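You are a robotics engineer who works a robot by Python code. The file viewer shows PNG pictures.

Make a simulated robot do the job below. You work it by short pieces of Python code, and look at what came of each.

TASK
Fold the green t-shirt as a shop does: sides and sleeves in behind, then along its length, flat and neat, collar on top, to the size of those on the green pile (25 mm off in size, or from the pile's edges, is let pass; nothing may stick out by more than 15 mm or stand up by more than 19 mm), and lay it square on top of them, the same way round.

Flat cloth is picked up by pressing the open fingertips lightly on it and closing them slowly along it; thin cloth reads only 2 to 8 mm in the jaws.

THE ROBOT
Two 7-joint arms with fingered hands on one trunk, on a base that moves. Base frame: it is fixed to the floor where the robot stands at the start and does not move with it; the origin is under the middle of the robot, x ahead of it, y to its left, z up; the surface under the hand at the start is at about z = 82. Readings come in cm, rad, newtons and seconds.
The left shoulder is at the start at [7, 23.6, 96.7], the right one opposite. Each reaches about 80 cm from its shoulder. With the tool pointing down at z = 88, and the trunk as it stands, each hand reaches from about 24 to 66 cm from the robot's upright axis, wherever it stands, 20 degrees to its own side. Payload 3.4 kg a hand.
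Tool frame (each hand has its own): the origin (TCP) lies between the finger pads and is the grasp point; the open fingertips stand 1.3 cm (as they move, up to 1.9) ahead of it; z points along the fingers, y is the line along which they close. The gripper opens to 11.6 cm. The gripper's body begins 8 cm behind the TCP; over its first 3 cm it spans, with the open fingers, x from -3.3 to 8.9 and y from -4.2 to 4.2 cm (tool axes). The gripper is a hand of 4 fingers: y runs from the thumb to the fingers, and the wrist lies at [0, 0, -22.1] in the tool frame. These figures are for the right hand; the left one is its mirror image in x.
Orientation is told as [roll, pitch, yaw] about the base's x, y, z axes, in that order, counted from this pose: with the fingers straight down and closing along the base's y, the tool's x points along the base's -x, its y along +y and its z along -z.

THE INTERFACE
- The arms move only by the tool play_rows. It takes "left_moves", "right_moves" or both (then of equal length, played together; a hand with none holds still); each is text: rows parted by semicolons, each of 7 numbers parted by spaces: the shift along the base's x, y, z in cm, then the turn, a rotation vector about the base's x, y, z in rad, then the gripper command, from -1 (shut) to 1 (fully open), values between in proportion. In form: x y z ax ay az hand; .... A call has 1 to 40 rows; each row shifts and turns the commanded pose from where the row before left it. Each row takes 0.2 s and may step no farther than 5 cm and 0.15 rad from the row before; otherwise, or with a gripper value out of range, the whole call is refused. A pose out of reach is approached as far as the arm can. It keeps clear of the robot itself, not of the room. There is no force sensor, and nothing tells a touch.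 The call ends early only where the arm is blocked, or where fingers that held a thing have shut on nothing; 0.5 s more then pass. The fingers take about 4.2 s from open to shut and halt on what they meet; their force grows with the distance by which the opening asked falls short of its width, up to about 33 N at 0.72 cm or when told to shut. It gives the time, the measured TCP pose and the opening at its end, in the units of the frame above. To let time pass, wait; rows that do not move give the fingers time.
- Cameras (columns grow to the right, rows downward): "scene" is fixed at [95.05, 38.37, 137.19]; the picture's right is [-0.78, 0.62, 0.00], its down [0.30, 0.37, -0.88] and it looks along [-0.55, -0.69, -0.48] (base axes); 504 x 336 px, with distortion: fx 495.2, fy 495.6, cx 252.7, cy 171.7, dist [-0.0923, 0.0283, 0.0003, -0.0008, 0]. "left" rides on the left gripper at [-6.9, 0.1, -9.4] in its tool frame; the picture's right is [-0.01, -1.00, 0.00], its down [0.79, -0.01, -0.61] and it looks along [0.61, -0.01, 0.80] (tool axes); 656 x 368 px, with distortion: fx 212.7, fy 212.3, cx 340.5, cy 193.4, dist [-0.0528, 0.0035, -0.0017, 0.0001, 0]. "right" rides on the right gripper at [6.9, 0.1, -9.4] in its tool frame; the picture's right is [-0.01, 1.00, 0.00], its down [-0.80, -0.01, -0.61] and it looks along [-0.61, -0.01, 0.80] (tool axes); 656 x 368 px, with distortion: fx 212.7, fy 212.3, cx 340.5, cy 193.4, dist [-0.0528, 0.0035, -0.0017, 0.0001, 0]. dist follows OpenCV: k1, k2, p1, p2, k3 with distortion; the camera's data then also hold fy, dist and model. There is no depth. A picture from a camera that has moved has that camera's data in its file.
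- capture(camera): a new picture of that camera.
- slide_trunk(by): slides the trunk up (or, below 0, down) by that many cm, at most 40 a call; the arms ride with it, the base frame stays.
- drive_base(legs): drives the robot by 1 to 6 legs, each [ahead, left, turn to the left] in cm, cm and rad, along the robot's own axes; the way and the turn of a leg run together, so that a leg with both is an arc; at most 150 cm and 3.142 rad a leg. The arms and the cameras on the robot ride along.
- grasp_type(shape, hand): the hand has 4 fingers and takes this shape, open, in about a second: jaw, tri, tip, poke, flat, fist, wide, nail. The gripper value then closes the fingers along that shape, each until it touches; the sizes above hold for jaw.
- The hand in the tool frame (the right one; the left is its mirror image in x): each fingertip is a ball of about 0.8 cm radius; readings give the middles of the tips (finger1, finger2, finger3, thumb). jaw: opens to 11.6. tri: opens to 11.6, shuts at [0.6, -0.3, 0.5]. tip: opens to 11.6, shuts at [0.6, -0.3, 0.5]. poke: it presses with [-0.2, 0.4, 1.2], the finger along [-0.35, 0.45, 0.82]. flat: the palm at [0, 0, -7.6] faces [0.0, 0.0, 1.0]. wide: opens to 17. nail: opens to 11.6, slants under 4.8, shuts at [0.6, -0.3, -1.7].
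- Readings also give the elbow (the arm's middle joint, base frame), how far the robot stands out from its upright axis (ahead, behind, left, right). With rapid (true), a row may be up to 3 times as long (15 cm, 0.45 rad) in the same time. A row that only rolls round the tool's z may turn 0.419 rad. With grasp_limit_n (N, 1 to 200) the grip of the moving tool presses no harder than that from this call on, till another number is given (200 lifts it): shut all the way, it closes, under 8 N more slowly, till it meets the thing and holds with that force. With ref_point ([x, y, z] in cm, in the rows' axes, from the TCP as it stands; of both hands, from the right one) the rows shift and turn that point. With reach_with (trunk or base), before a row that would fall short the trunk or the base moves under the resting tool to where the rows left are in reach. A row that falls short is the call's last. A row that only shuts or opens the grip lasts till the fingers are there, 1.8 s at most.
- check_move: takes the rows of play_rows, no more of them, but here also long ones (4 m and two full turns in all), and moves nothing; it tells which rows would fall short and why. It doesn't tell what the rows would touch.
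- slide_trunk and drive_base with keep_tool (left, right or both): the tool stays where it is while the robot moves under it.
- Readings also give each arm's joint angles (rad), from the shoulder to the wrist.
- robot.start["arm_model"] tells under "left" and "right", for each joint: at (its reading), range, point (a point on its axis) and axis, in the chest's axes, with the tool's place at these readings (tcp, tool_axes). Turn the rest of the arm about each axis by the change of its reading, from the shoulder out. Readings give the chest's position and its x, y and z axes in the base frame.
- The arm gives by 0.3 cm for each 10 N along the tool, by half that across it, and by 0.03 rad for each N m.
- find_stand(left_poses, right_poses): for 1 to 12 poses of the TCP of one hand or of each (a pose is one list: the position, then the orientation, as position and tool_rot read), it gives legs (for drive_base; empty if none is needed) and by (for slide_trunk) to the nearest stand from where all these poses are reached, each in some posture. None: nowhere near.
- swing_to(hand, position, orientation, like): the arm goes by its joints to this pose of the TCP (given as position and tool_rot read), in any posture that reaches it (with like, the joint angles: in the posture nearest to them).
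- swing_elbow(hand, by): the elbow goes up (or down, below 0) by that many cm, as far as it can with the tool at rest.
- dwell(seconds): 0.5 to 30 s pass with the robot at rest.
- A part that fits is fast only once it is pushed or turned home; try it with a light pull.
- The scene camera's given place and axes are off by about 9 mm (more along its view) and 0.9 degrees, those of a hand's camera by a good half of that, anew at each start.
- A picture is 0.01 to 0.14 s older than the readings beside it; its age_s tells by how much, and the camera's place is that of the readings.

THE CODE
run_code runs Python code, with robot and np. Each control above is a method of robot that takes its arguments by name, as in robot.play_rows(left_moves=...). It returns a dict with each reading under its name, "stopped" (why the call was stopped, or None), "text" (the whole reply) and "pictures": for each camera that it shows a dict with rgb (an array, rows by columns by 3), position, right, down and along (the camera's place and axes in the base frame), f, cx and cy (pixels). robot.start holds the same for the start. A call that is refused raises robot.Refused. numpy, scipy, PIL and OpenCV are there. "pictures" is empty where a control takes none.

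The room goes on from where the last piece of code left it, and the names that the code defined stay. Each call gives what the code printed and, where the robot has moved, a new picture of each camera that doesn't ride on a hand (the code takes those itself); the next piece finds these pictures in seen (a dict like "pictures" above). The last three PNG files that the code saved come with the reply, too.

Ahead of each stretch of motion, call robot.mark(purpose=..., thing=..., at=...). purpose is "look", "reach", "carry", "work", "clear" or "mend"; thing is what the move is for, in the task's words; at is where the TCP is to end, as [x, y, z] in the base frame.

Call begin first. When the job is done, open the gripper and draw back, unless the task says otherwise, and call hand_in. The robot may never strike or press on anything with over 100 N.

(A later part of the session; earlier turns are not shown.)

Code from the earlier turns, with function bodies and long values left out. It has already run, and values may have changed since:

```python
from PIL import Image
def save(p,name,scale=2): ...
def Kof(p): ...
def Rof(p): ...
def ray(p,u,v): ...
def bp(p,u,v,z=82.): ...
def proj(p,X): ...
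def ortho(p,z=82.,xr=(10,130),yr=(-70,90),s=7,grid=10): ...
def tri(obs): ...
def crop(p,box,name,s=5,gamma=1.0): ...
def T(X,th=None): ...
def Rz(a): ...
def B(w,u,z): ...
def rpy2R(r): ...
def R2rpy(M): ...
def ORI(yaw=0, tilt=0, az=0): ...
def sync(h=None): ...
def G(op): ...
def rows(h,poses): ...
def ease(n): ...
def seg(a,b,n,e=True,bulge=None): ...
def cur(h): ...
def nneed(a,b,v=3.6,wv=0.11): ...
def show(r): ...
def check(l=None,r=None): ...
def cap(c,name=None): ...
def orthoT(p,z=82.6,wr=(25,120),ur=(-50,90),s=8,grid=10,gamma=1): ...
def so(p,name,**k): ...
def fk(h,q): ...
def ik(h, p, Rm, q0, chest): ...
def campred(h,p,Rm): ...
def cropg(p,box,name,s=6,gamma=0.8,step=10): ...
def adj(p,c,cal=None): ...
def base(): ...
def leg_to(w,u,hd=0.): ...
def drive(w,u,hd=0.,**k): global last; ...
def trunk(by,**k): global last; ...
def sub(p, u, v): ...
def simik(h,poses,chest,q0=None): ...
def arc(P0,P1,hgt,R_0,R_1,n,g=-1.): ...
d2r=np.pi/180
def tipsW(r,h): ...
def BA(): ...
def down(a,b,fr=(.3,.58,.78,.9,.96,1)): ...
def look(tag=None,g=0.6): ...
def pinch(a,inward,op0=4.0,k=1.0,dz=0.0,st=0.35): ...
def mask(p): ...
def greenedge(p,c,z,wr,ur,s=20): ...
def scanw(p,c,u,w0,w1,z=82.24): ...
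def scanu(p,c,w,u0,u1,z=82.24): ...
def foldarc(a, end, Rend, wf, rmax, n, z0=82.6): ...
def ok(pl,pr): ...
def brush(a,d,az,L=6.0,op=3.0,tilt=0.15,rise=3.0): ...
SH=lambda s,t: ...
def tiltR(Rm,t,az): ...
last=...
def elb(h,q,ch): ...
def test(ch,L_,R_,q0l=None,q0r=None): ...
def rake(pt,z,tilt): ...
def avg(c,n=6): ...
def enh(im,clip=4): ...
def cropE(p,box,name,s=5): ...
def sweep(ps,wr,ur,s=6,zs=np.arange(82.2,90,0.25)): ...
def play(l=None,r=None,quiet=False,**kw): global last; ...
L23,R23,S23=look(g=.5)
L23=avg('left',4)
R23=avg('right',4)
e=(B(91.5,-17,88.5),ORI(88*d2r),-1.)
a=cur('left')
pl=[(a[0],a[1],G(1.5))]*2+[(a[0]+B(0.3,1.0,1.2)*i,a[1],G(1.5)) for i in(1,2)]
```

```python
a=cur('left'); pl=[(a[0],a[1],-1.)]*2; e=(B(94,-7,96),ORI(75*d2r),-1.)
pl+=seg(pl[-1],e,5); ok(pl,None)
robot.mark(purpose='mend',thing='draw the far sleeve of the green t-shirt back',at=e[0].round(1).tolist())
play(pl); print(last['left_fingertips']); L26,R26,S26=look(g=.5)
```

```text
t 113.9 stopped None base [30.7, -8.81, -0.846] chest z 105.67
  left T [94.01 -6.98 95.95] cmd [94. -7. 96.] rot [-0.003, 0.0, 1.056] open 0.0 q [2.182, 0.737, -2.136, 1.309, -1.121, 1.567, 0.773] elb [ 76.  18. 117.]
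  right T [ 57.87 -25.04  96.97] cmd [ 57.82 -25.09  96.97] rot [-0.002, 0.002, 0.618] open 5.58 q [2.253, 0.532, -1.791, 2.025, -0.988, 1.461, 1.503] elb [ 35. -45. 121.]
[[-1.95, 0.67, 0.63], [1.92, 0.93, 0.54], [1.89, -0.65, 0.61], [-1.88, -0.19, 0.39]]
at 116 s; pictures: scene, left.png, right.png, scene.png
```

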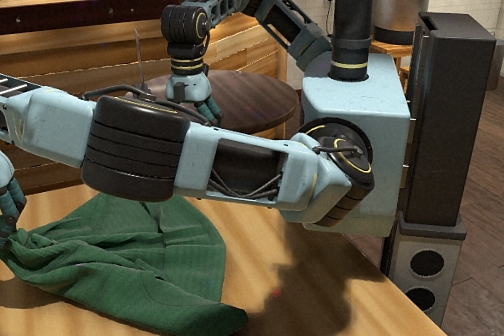

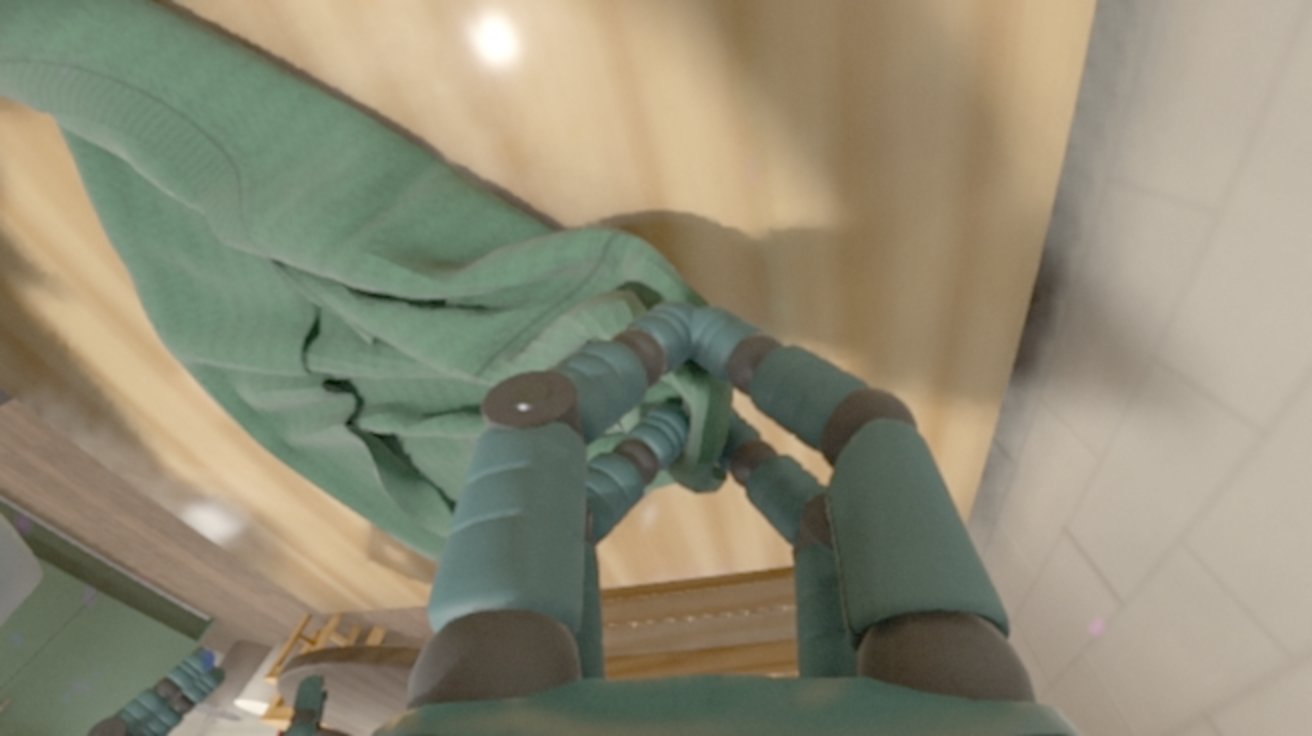

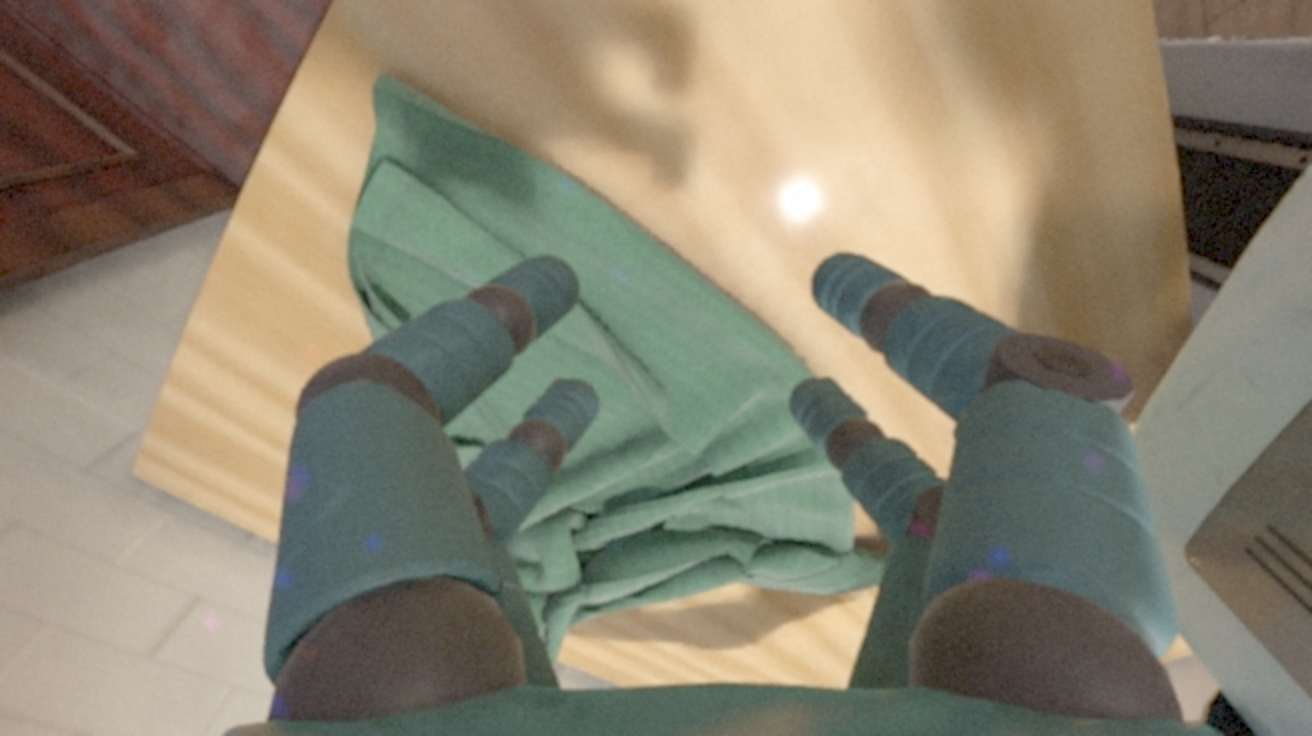

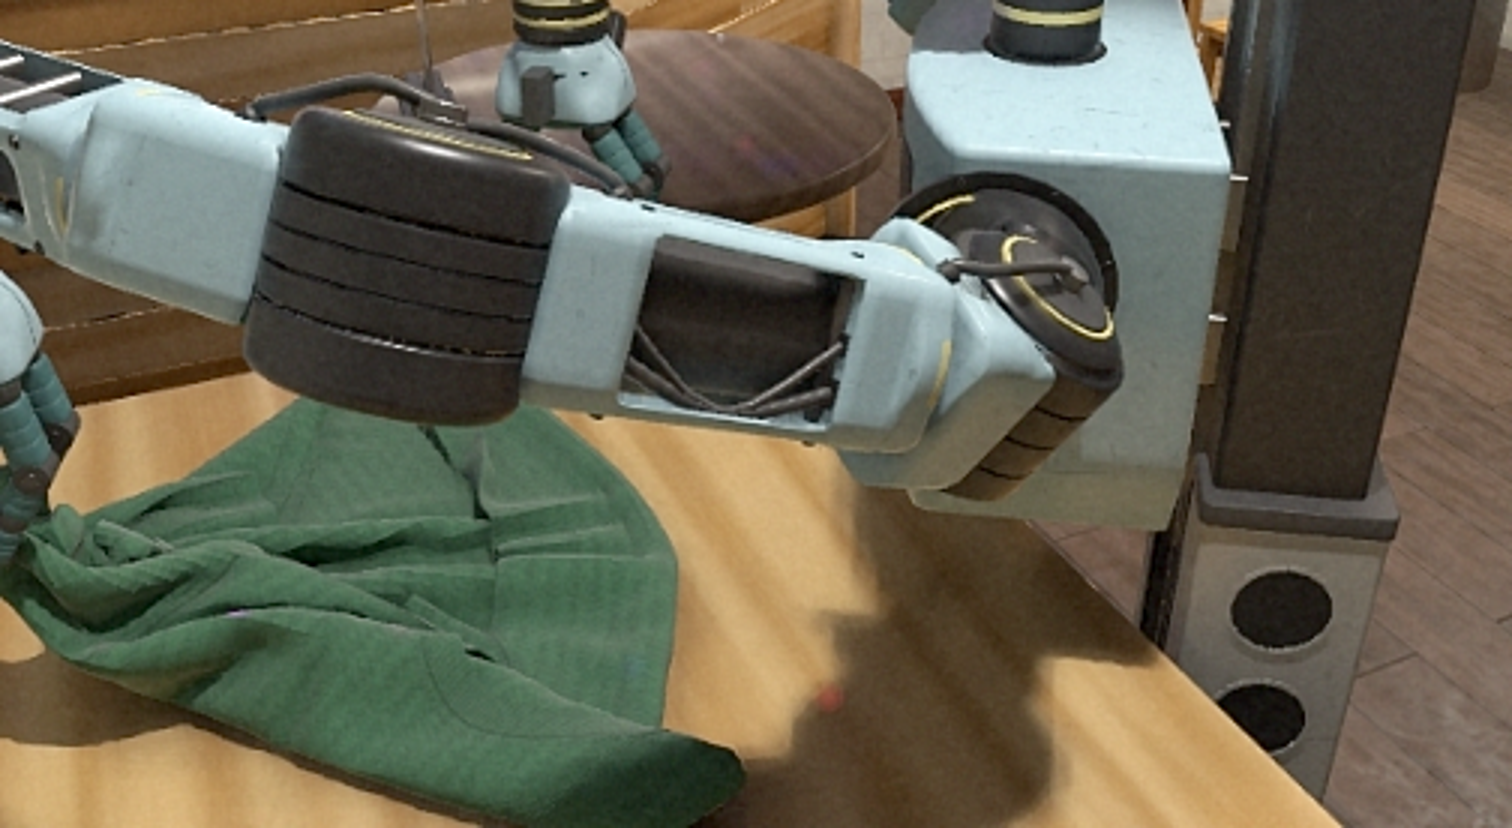

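```python
a=cur('left'); e=(B(97,15,104),ORI(15*d2r),-1.)
pl=seg(a,e,11,bulge=B(0,0,3)); ok(pl,None)
robot.mark(purpose='mend',thing='draw the far sleeve of the green t-shirt back',at=e[0].round(1).tolist())
play(pl); print(last['left_fingertips']); L27,R27,S27=look(g=.5)
```

```text
t 120.8 stopped None base [30.7, -8.81, -0.846] chest z 105.6
  left T [ 97.07  15.05 103.91] cmd [ 97.  15. 104.] rot [-0.005, 0.0, 0.009] open 0.0 q [2.438, 1.169, -2.091, 1.257, -1.358, 1.939, -0.677] elb [ 72.  29. 115.]
  right T [ 57.88 -25.01  96.98] cmd [ 57.82 -25.09  96.97] rot [-0.002, 0.002, 0.618] open 5.58 q [2.255, 0.532, -1.791, 2.023, -0.986, 1.463, 1.501] elb [ 35. -45. 121.]
[[-1.95, 0.67, 0.63], [1.91, 0.75, 0.62], [1.89, -0.65, 0.61], [-1.88, -0.19, 0.39]]
at 123 s; pictures: scene, left.png, right.png, scene.png
```

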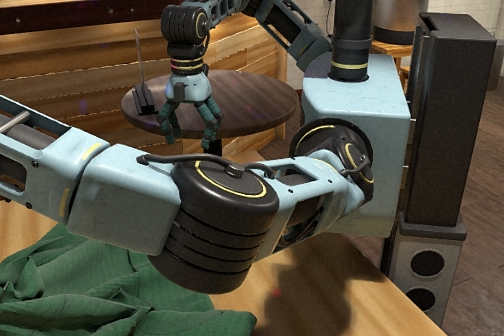

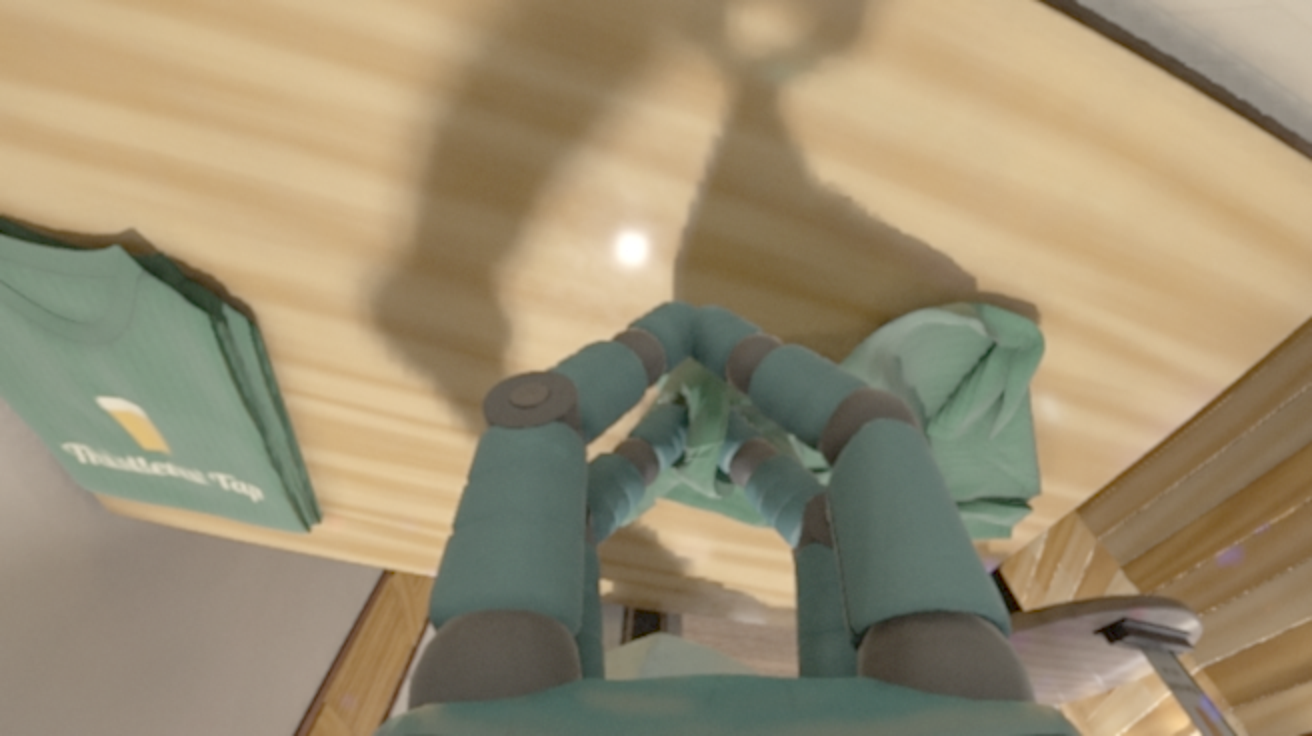

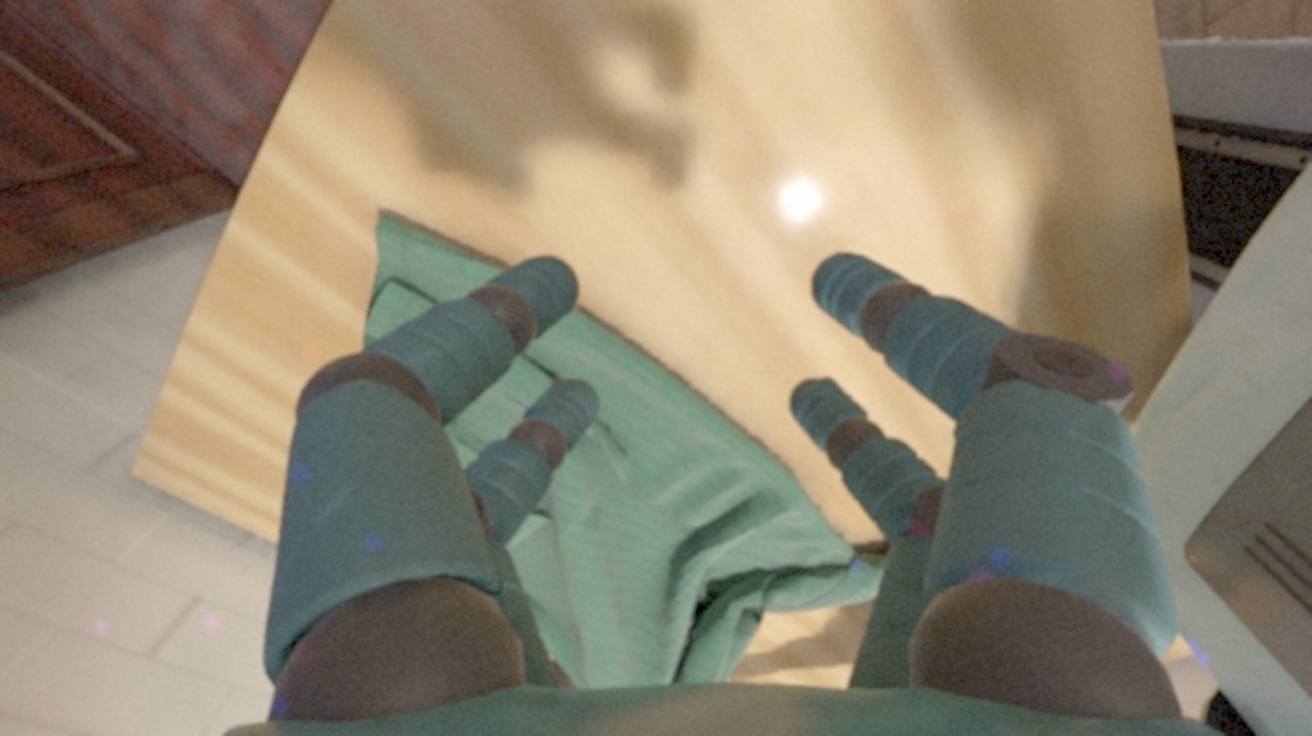

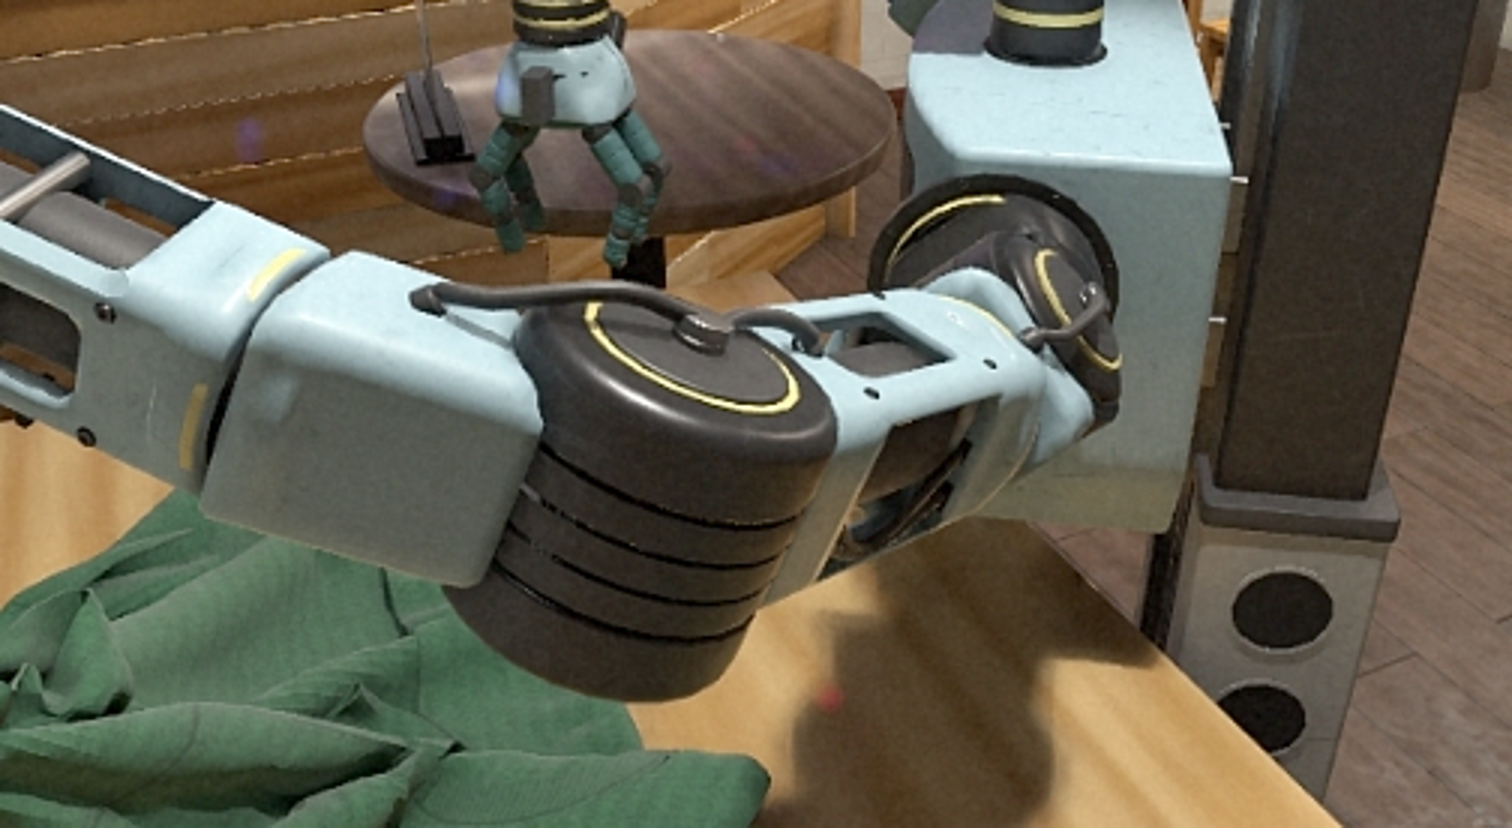

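```python
a=cur('left'); e=(B(87,33,86),ORI(65*d2r),-1.)
pl=seg(a,e,10,bulge=B(0,3,3)); ok(pl,None)
robot.mark(purpose='mend',thing='stretch out the far side of the green t-shirt',at=e[0].round(1).tolist())
play(pl); print(last['left_fingertips']); L28,R28,S28=look(g=.5)
```

```text
left hand would fall short: row 4, 5, 6, 7, 8, 9, 10 (row 4: joint 1, 3, 6 at its end (1 is at the shoulder); short by 1.2 cm and 0.035 rad; another posture of the arm reaches the last pose; with reach_with the robot looks for a place from which the rows are in reach)
left fingertips at the last pose, as now bent (base frame): [[93.2, 12.2, 85.4], [90.7, 9.3, 85.4], [91.8, 8.4, 85.4], [93.8, 11.6, 85.6]]
Traceback (most recent call last):
  File "code61", line 3, in <module>
    pl=seg(a,e,10,bulge=B(0,3,3)); ok(pl,None)
                                   ~~^^^^^^^^^
  File "code27", line 19, in ok
    if 'every row is in reach' not in t: print(t); raise Exception('reach')
                                                   ^^^^^^^^^^^^^^^^^^^^^^^^
Exception: reach
at 125 s; pictures: scene
```

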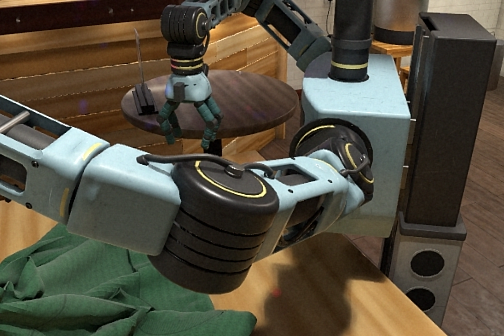

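```python
robot.mark(purpose='mend',thing='stretch out the far side of the green t-shirt',at=e[0].round(1).tolist())
drive(33.3,-3,-0.3)
a=cur('left'); print(T(a[0]))
```

```text
t 126.7 stopped None base [31.34, -11.79, -0.553] chest z 105.6
  left T [ 90.84  31.29 103.96] cmd [ 90.84  31.29 103.96] rot [-0.005, 0.0, 0.307] open 0.0 q [2.44, 1.171, -2.091, 1.258, -1.358, 1.941, -0.677] elb [ 63.  38. 115.]
  right T [ 65.18 -18.53  96.99] cmd [ 65.18 -18.53  96.99] rot [-0.002, 0.002, 0.916] open 5.58 q [2.255, 0.532, -1.791, 2.025, -0.986, 1.463, 1.501] elb [ 49. -44. 121.]
base T [33.29  -3.603 -0.301]
[ 90.83770847  31.28779508 103.96      ]
at 127 s; pictures: scene
```

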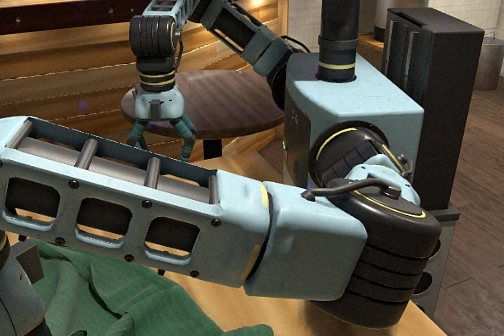

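```python
a,b=cur('left'),cur('right'); e=(B(87,36,86.5),ORI(62*d2r),-1.); er=(B(80,-17,100),ORI(60*d2r),G(5.6))
pl=seg(a,e,8); pr=seg(b,er,8); ok(pl,pr)
play(pl,pr); print(last['left_fingertips']); L28,R28,S28=look(g=.5)
```

```text
t 131.3 stopped None base [31.34, -11.79, -0.553] chest z 105.6
  left T [86.97 35.99 86.45] cmd [87.  36.  86.5] rot [-0.002, 0.002, 0.827] open 0.0 q [2.258, 1.597, -2.149, 1.628, -1.58, 1.676, -0.161] elb [ 57.  43. 106.]
  right T [ 80.03 -17.    99.99] cmd [ 80. -17. 100.] rot [0.002, 0.0, 0.799] open 5.58 q [2.117, 0.147, -1.81, 1.236, -1.014, 1.614, 1.264] elb [ 56. -36. 119.]
[[-1.95, 0.67, 0.63], [1.91, 0.75, 0.62], [1.89, -0.65, 0.61], [-1.88, -0.19, 0.39]]
at 133 s; pictures: scene, left.png, right.png, scene.png
```

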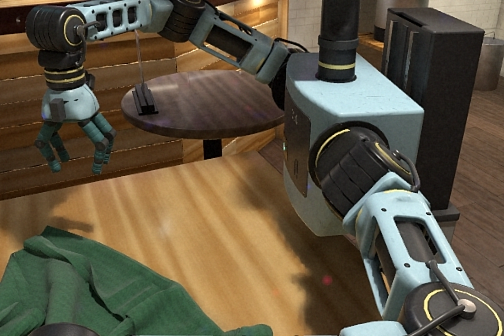

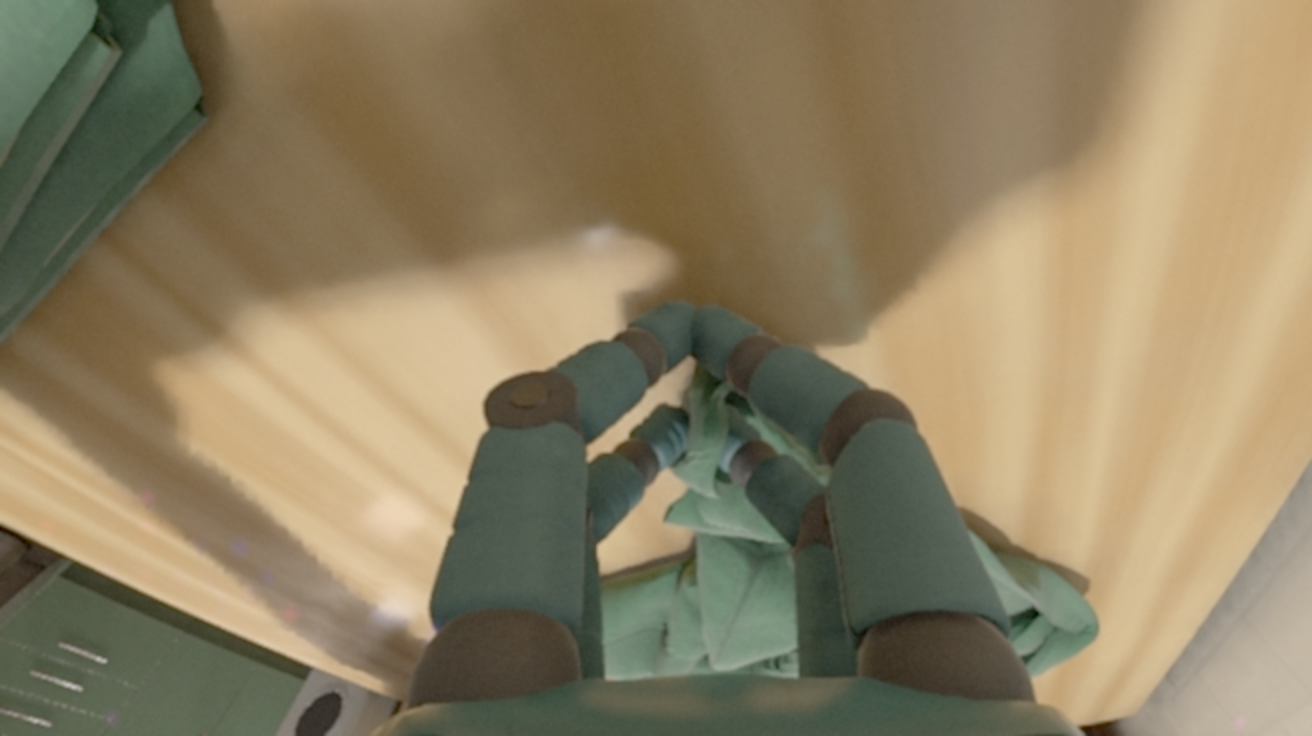

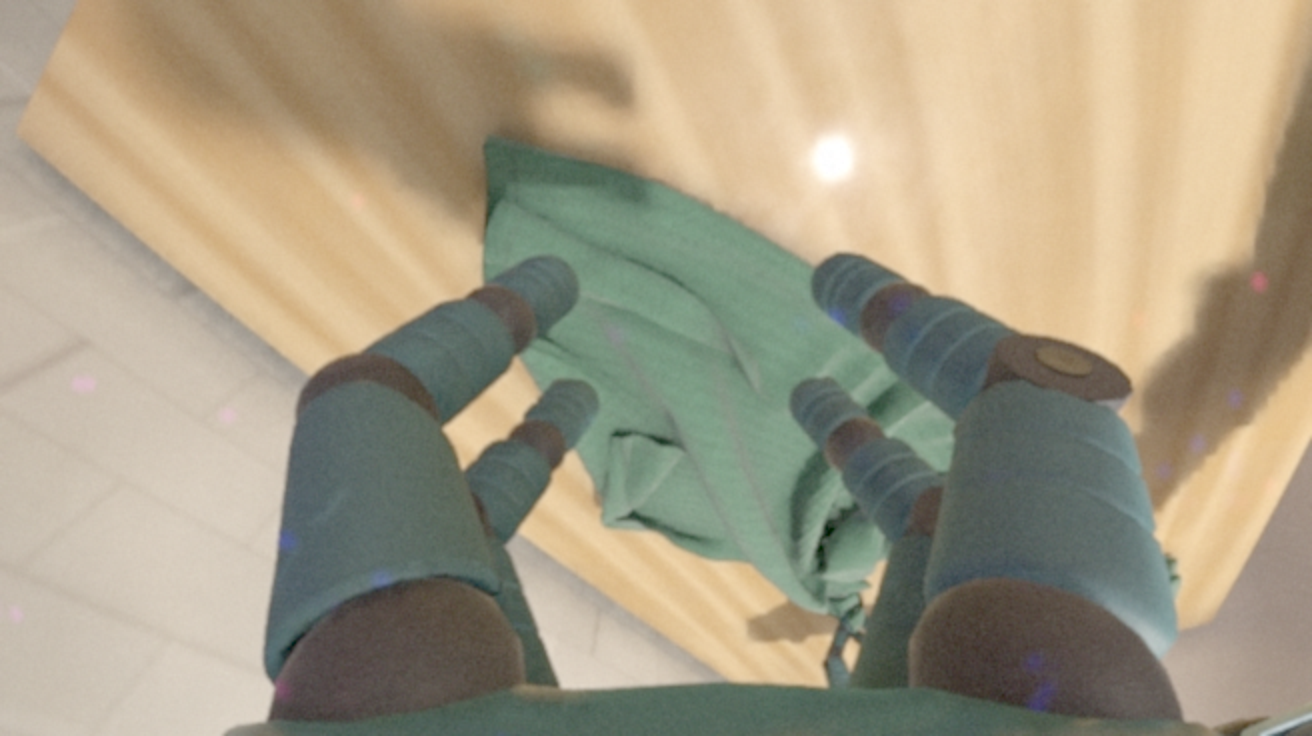

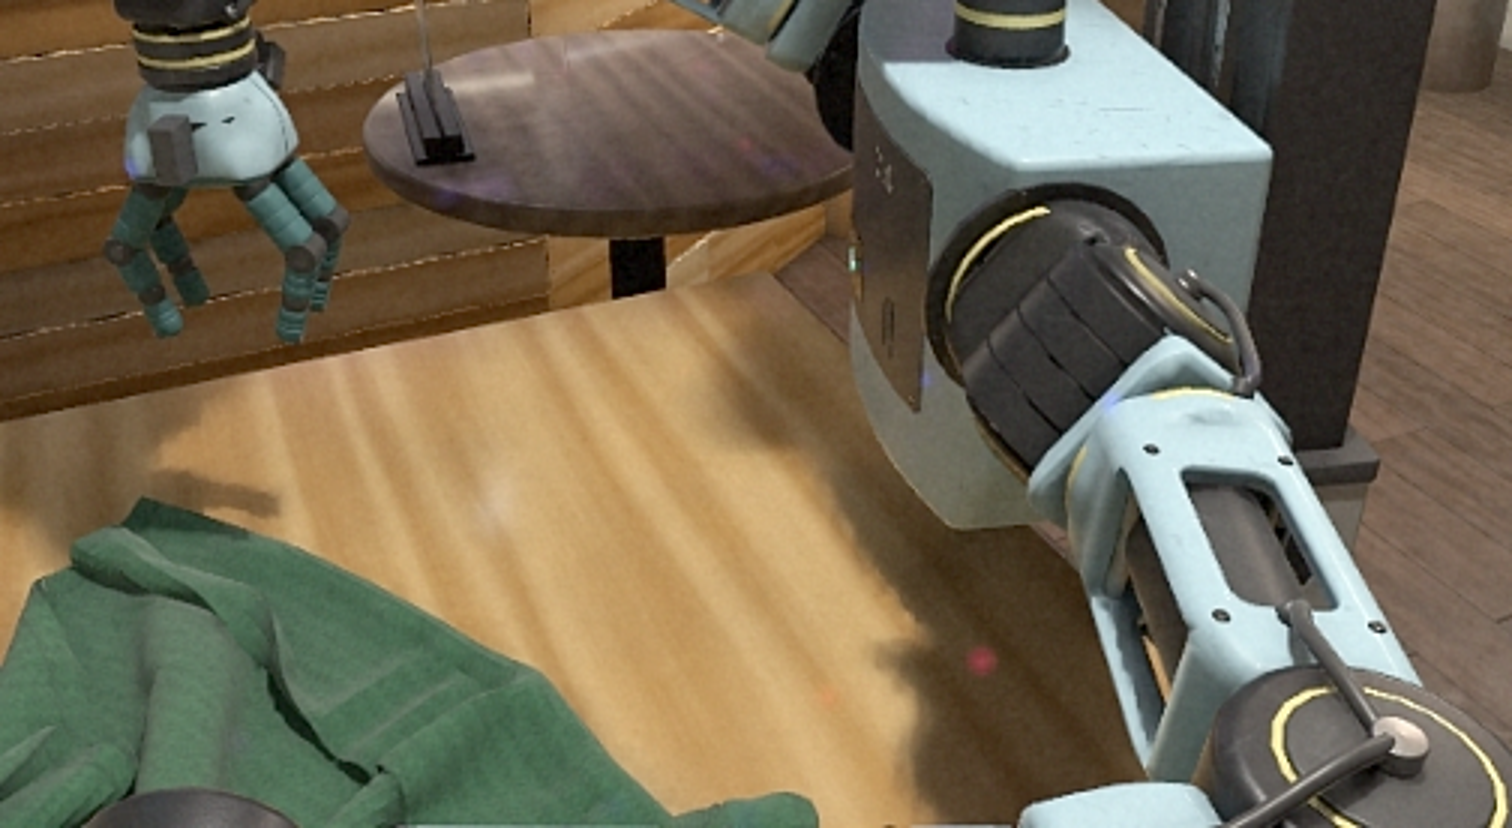

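```python
R28=avg('right'); L28=avg('left',4)
Image.fromarray(enh(orthoT(adj(R28,'right'),z=83.5,wr=(60,115),ur=(-32,42),s=17,grid=5,gamma=.7),3)).save('a.png')
cropE(R28,(270,180,460,345),'b.png',7); cropE(L28,(280,170,570,345),'c.png',5)
```

```text
at 137 s; pictures: a.png, b.png, c.png
```

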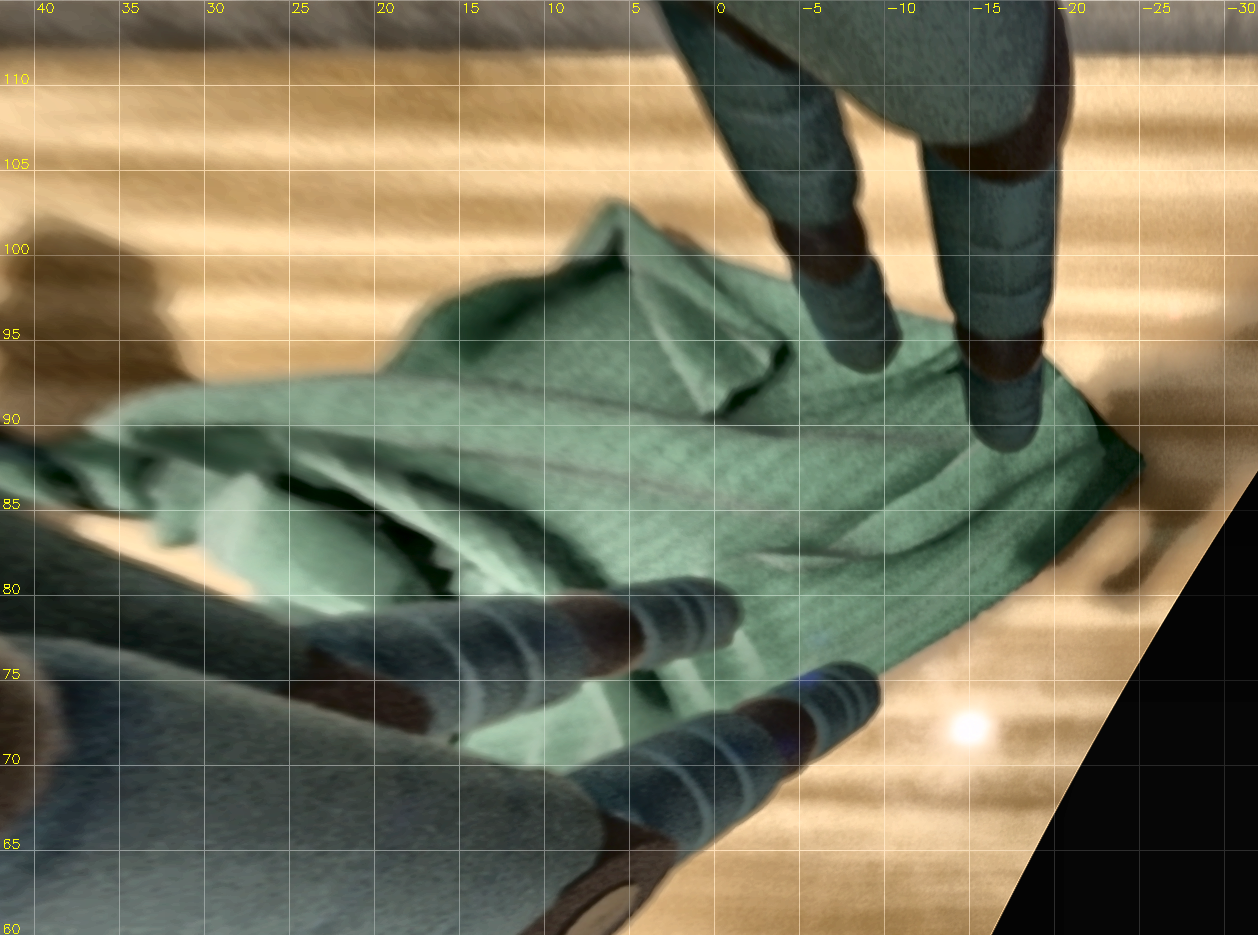

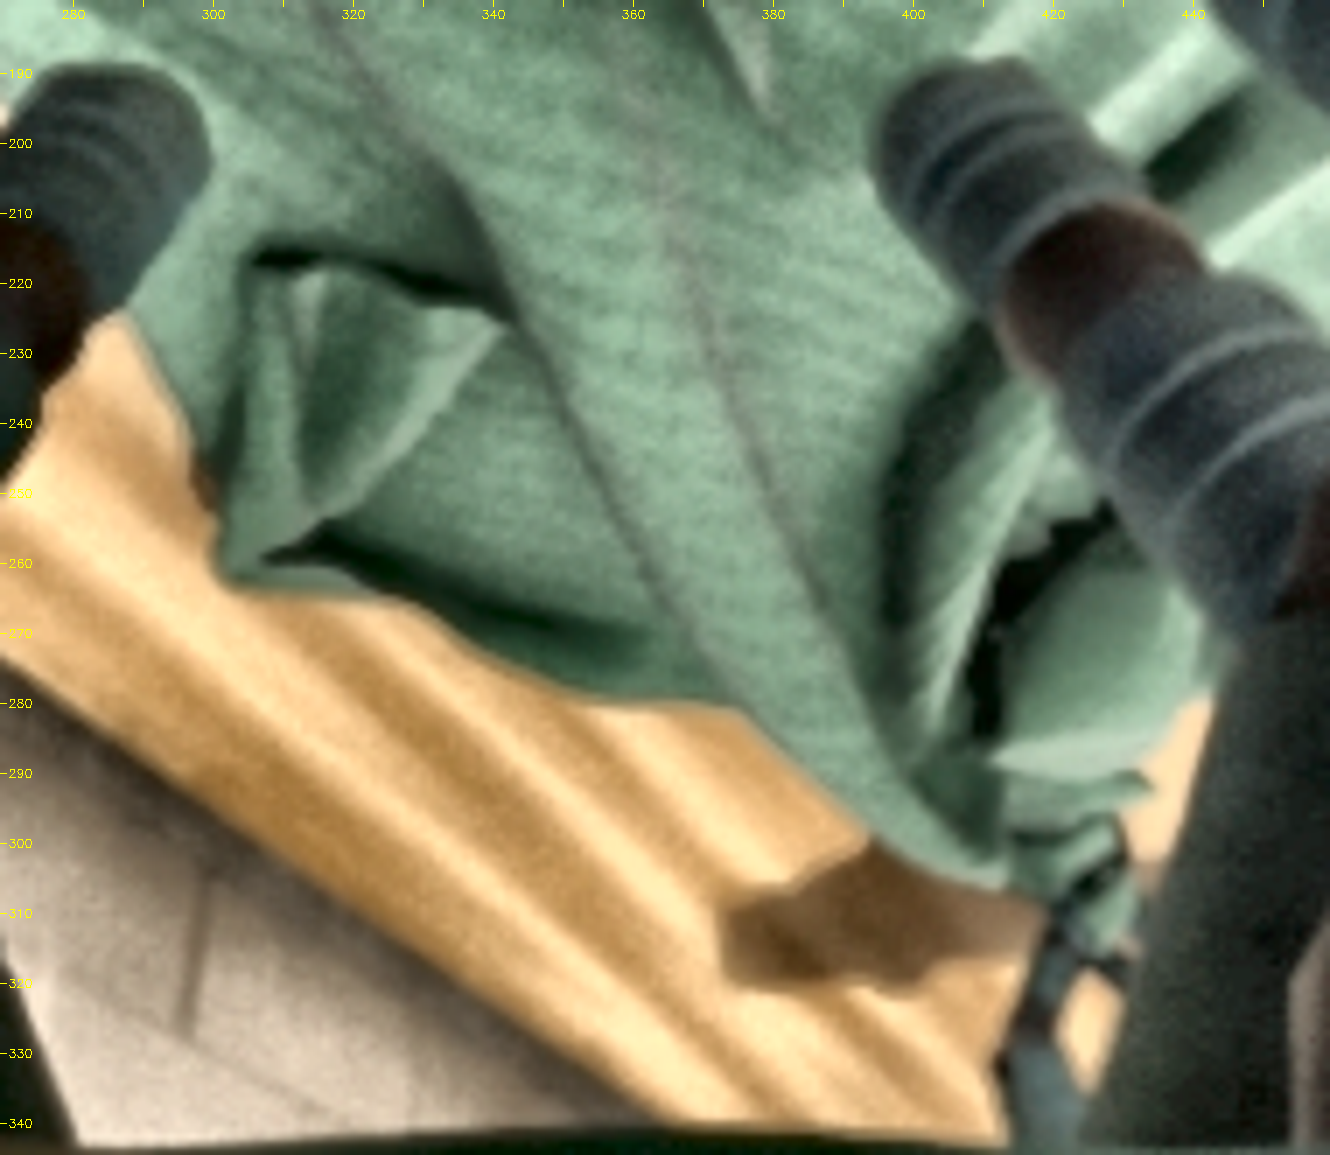

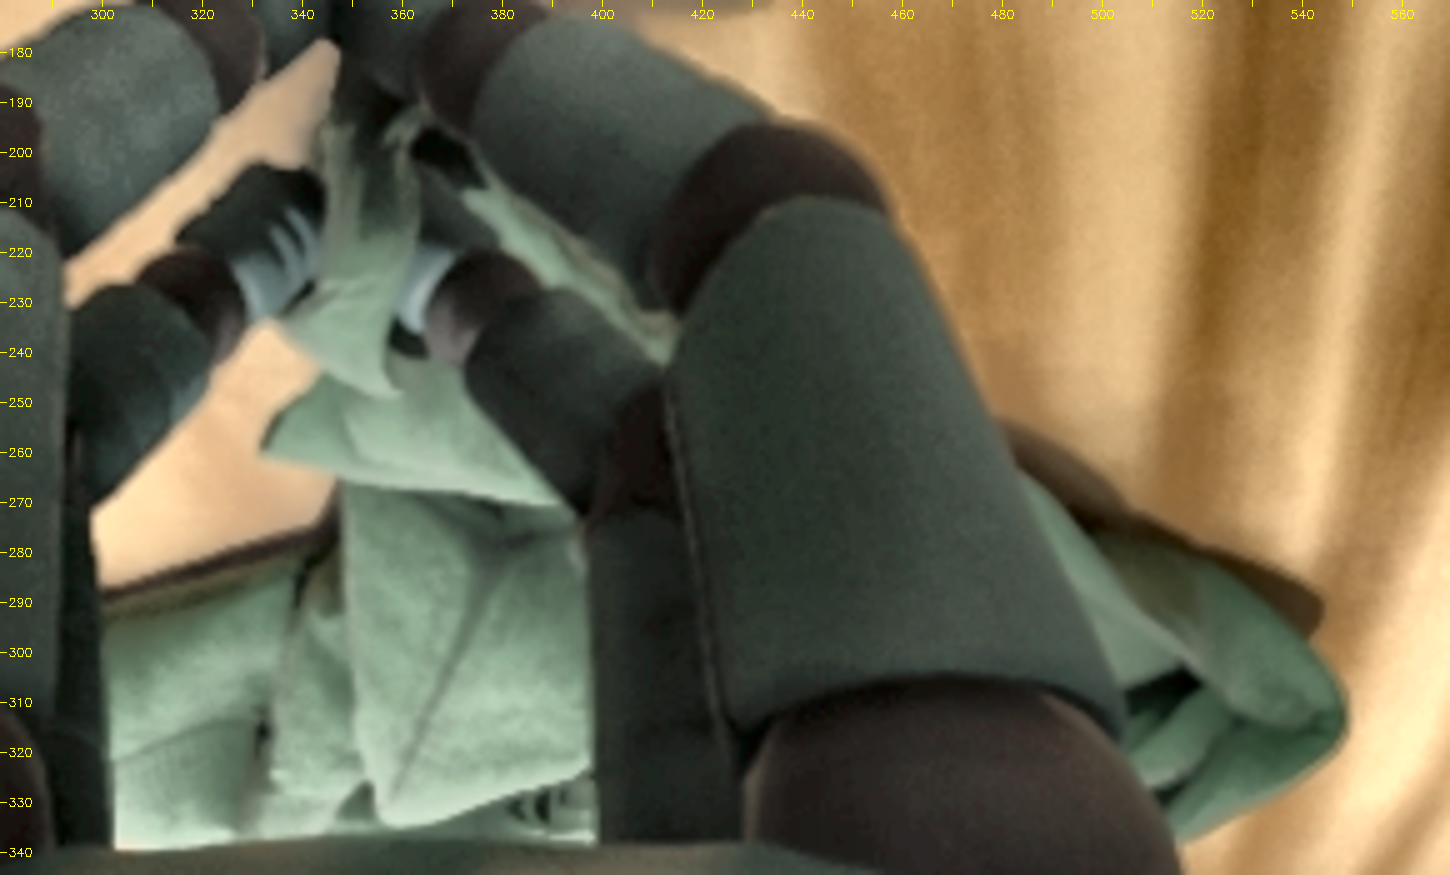

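```python
r=robot.capture(camera='scene'); print({k:r[k] for k in r if k not in('text','pictures')})
show(last); print(base())
s,r_,l_=adj(S28,'scene'),adj(R28,'right'),adj(L28,'left')
for nm,ob in dict(apex=[(r_,303,263),(l_,549,313)]).items():
    X,e=tri(ob); print(nm,T(X).round(1),e)
print([T(bp(r_,*a,z)).round(1) for a in[(343,225),(305,217)] for z in(83,84.5)])
```

```text
{'stopped': None, 'taken': ''}
t 131.3 stopped None base [31.34, -11.79, -0.553] chest z 105.6
  left T [86.97 35.99 86.45] cmd [87.  36.  86.5] rot [-0.002, 0.002, 0.827] open 0.0 q [2.258, 1.597, -2.149, 1.628, -1.58, 1.676, -0.161] elb [ 57.  43. 106.]
  right T [ 80.03 -17.    99.99] cmd [ 80. -17. 100.] rot [0.002, 0.0, 0.799] open 5.58 q [2.117, 0.147, -1.81, 1.236, -1.014, 1.614, 1.264] elb [ 56. -36. 119.]
(np.float64(33.28988108067342), np.float64(-3.603264857684218), -0.30100000000000005)
apex [101.8   4.7  84.8] [array([-0.2,  0.2]), array([-0.4, -0.2])]
[array([90.6,  1. , 83. ]), array([89.8, -0.3, 84.5]), array([95.2, -3.9, 83. ]), array([94.2, -5. , 84.5])]
at 139 s; pictures: none, as the robot has not moved
```

```python
a=cur('left'); pl=[(a[0],a[1],G(3.5))]+[(a[0]+B(0,.5,1.0)*i,a[1],G(4.5+.5*i)) for i in(1,2,3)]
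pl+=[(a[0]+B(0,2.0,6.5),a[1],G(7))]
e=(B(84,24,103),tiltR(ORI(20*d2r),.18,0.35),G(8)); pl+=seg(pl[-1],e,8,bulge=B(0,2,2)); ok(pl,None)
robot.mark(purpose='mend',thing='let go of the cuff and find the far shoulder of the green t-shirt',at=e[0].round(1).tolist())
play(pl); L29,R29,S29=look(g=.5); L29=avg('left')
```

```text
t 145.4 stopped None base [31.34, -11.79, -0.553] chest z 105.57
  left T [ 83.98  23.98 102.95] cmd [ 84.  24. 103.] rot [0.002, -0.176, 0.096] open 7.8 q [2.463, 1.381, -1.925, 1.89, -1.415, 1.943, -0.445] elb [ 60.  41. 111.]
  right T [ 80.06 -16.95 100.  ] cmd [ 80. -17. 100.] rot [-0.002, 0.0, 0.799] open 5.58 q [2.119, 0.143, -1.81, 1.236, -1.016, 1.614, 1.264] elb [ 56. -36. 119.]
at 145 s; pictures: scene, left.png, right.png, scene.png
```

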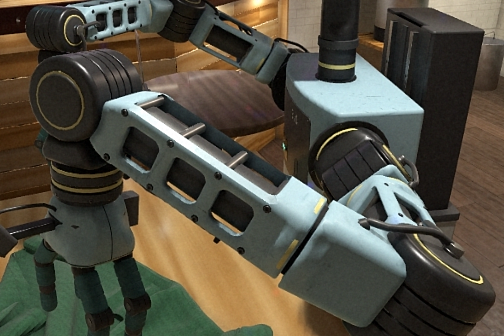

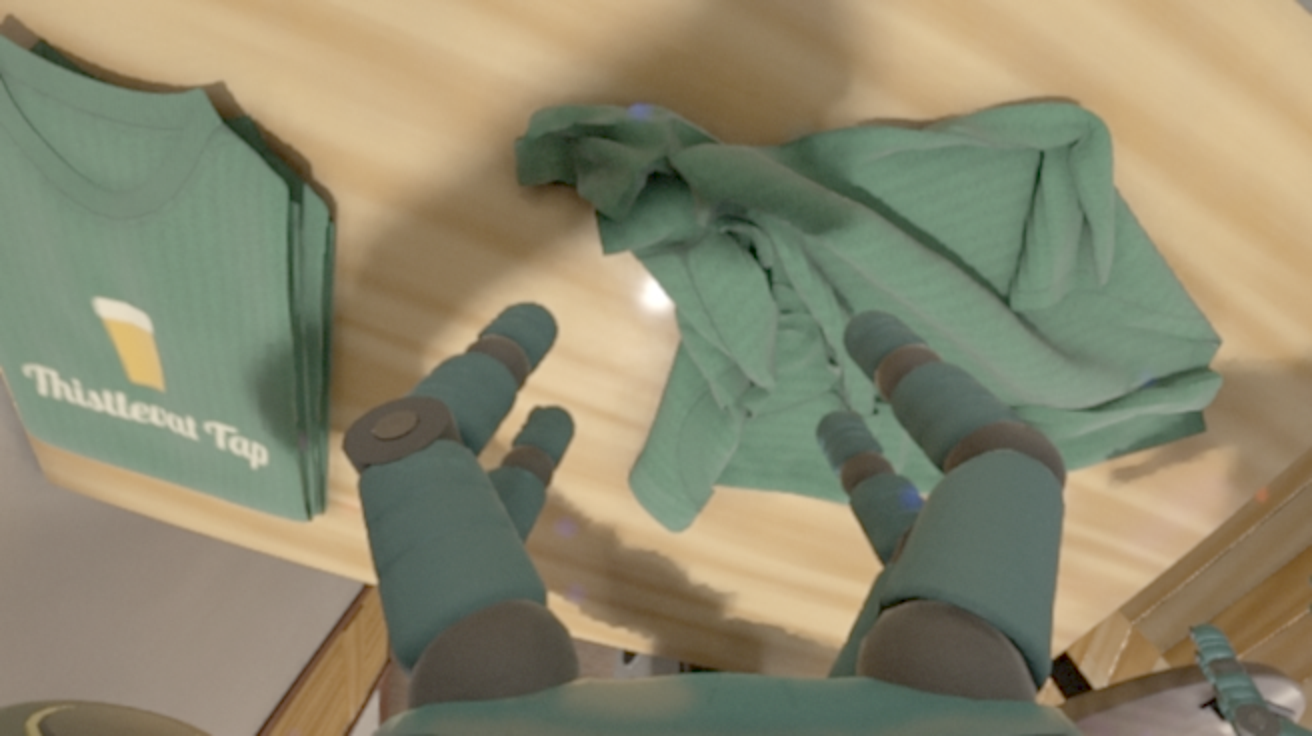

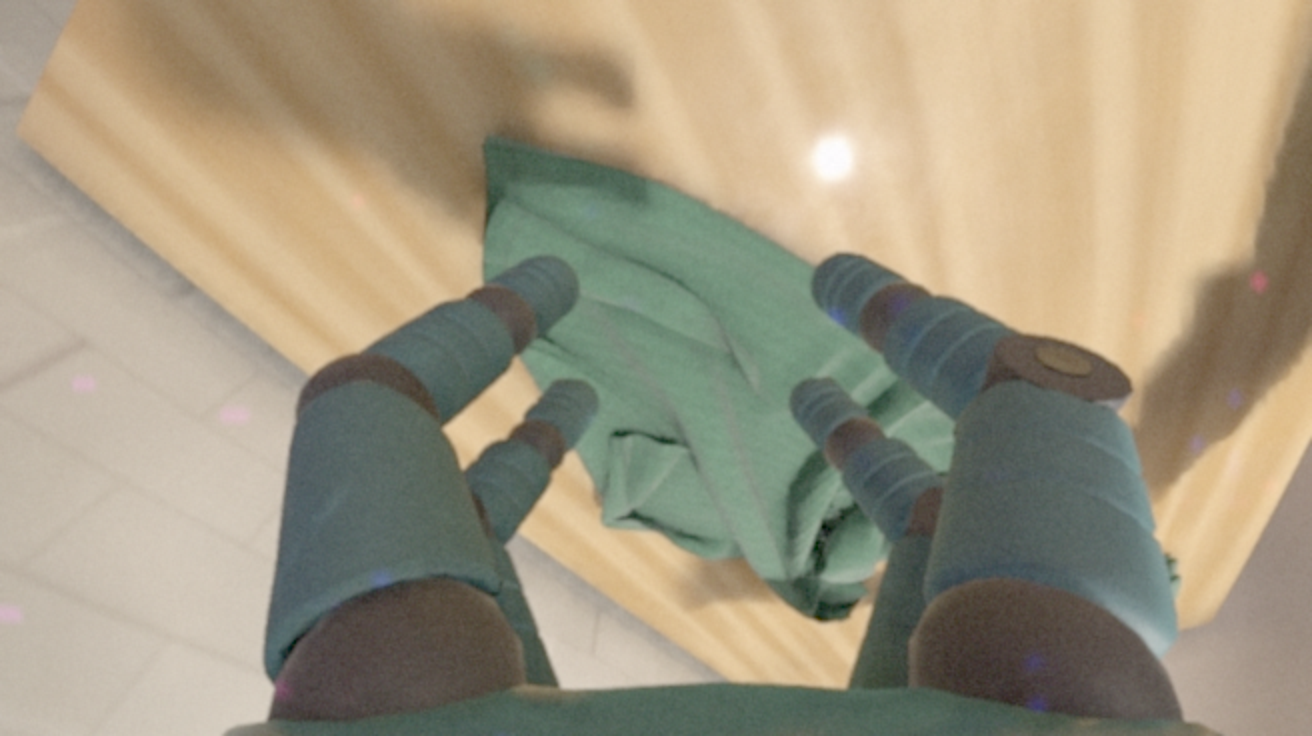

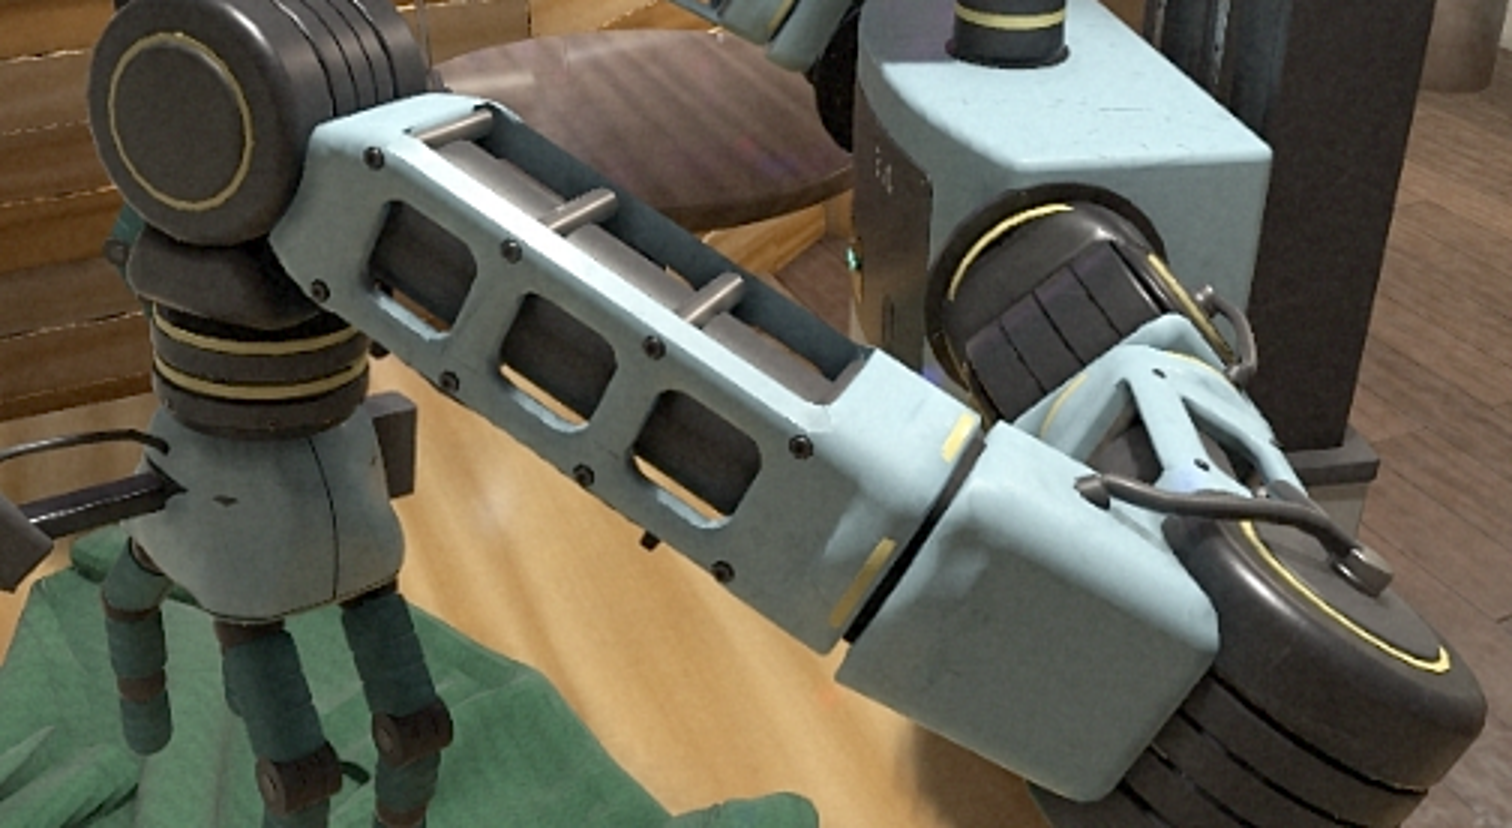

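```python
cropE(L29,(250,40,450,275),'a.png',5); cropE(L29,(440,35,625,245),'b.png',5)
Image.fromarray(enh(orthoT(adj(L29,'left'),z=84.5,wr=(55,108),ur=(-28,44),s=18,grid=5,gamma=.7),3)).save('c.png')
```

```text
at 145 s; pictures: a.png, b.png, c.png
```

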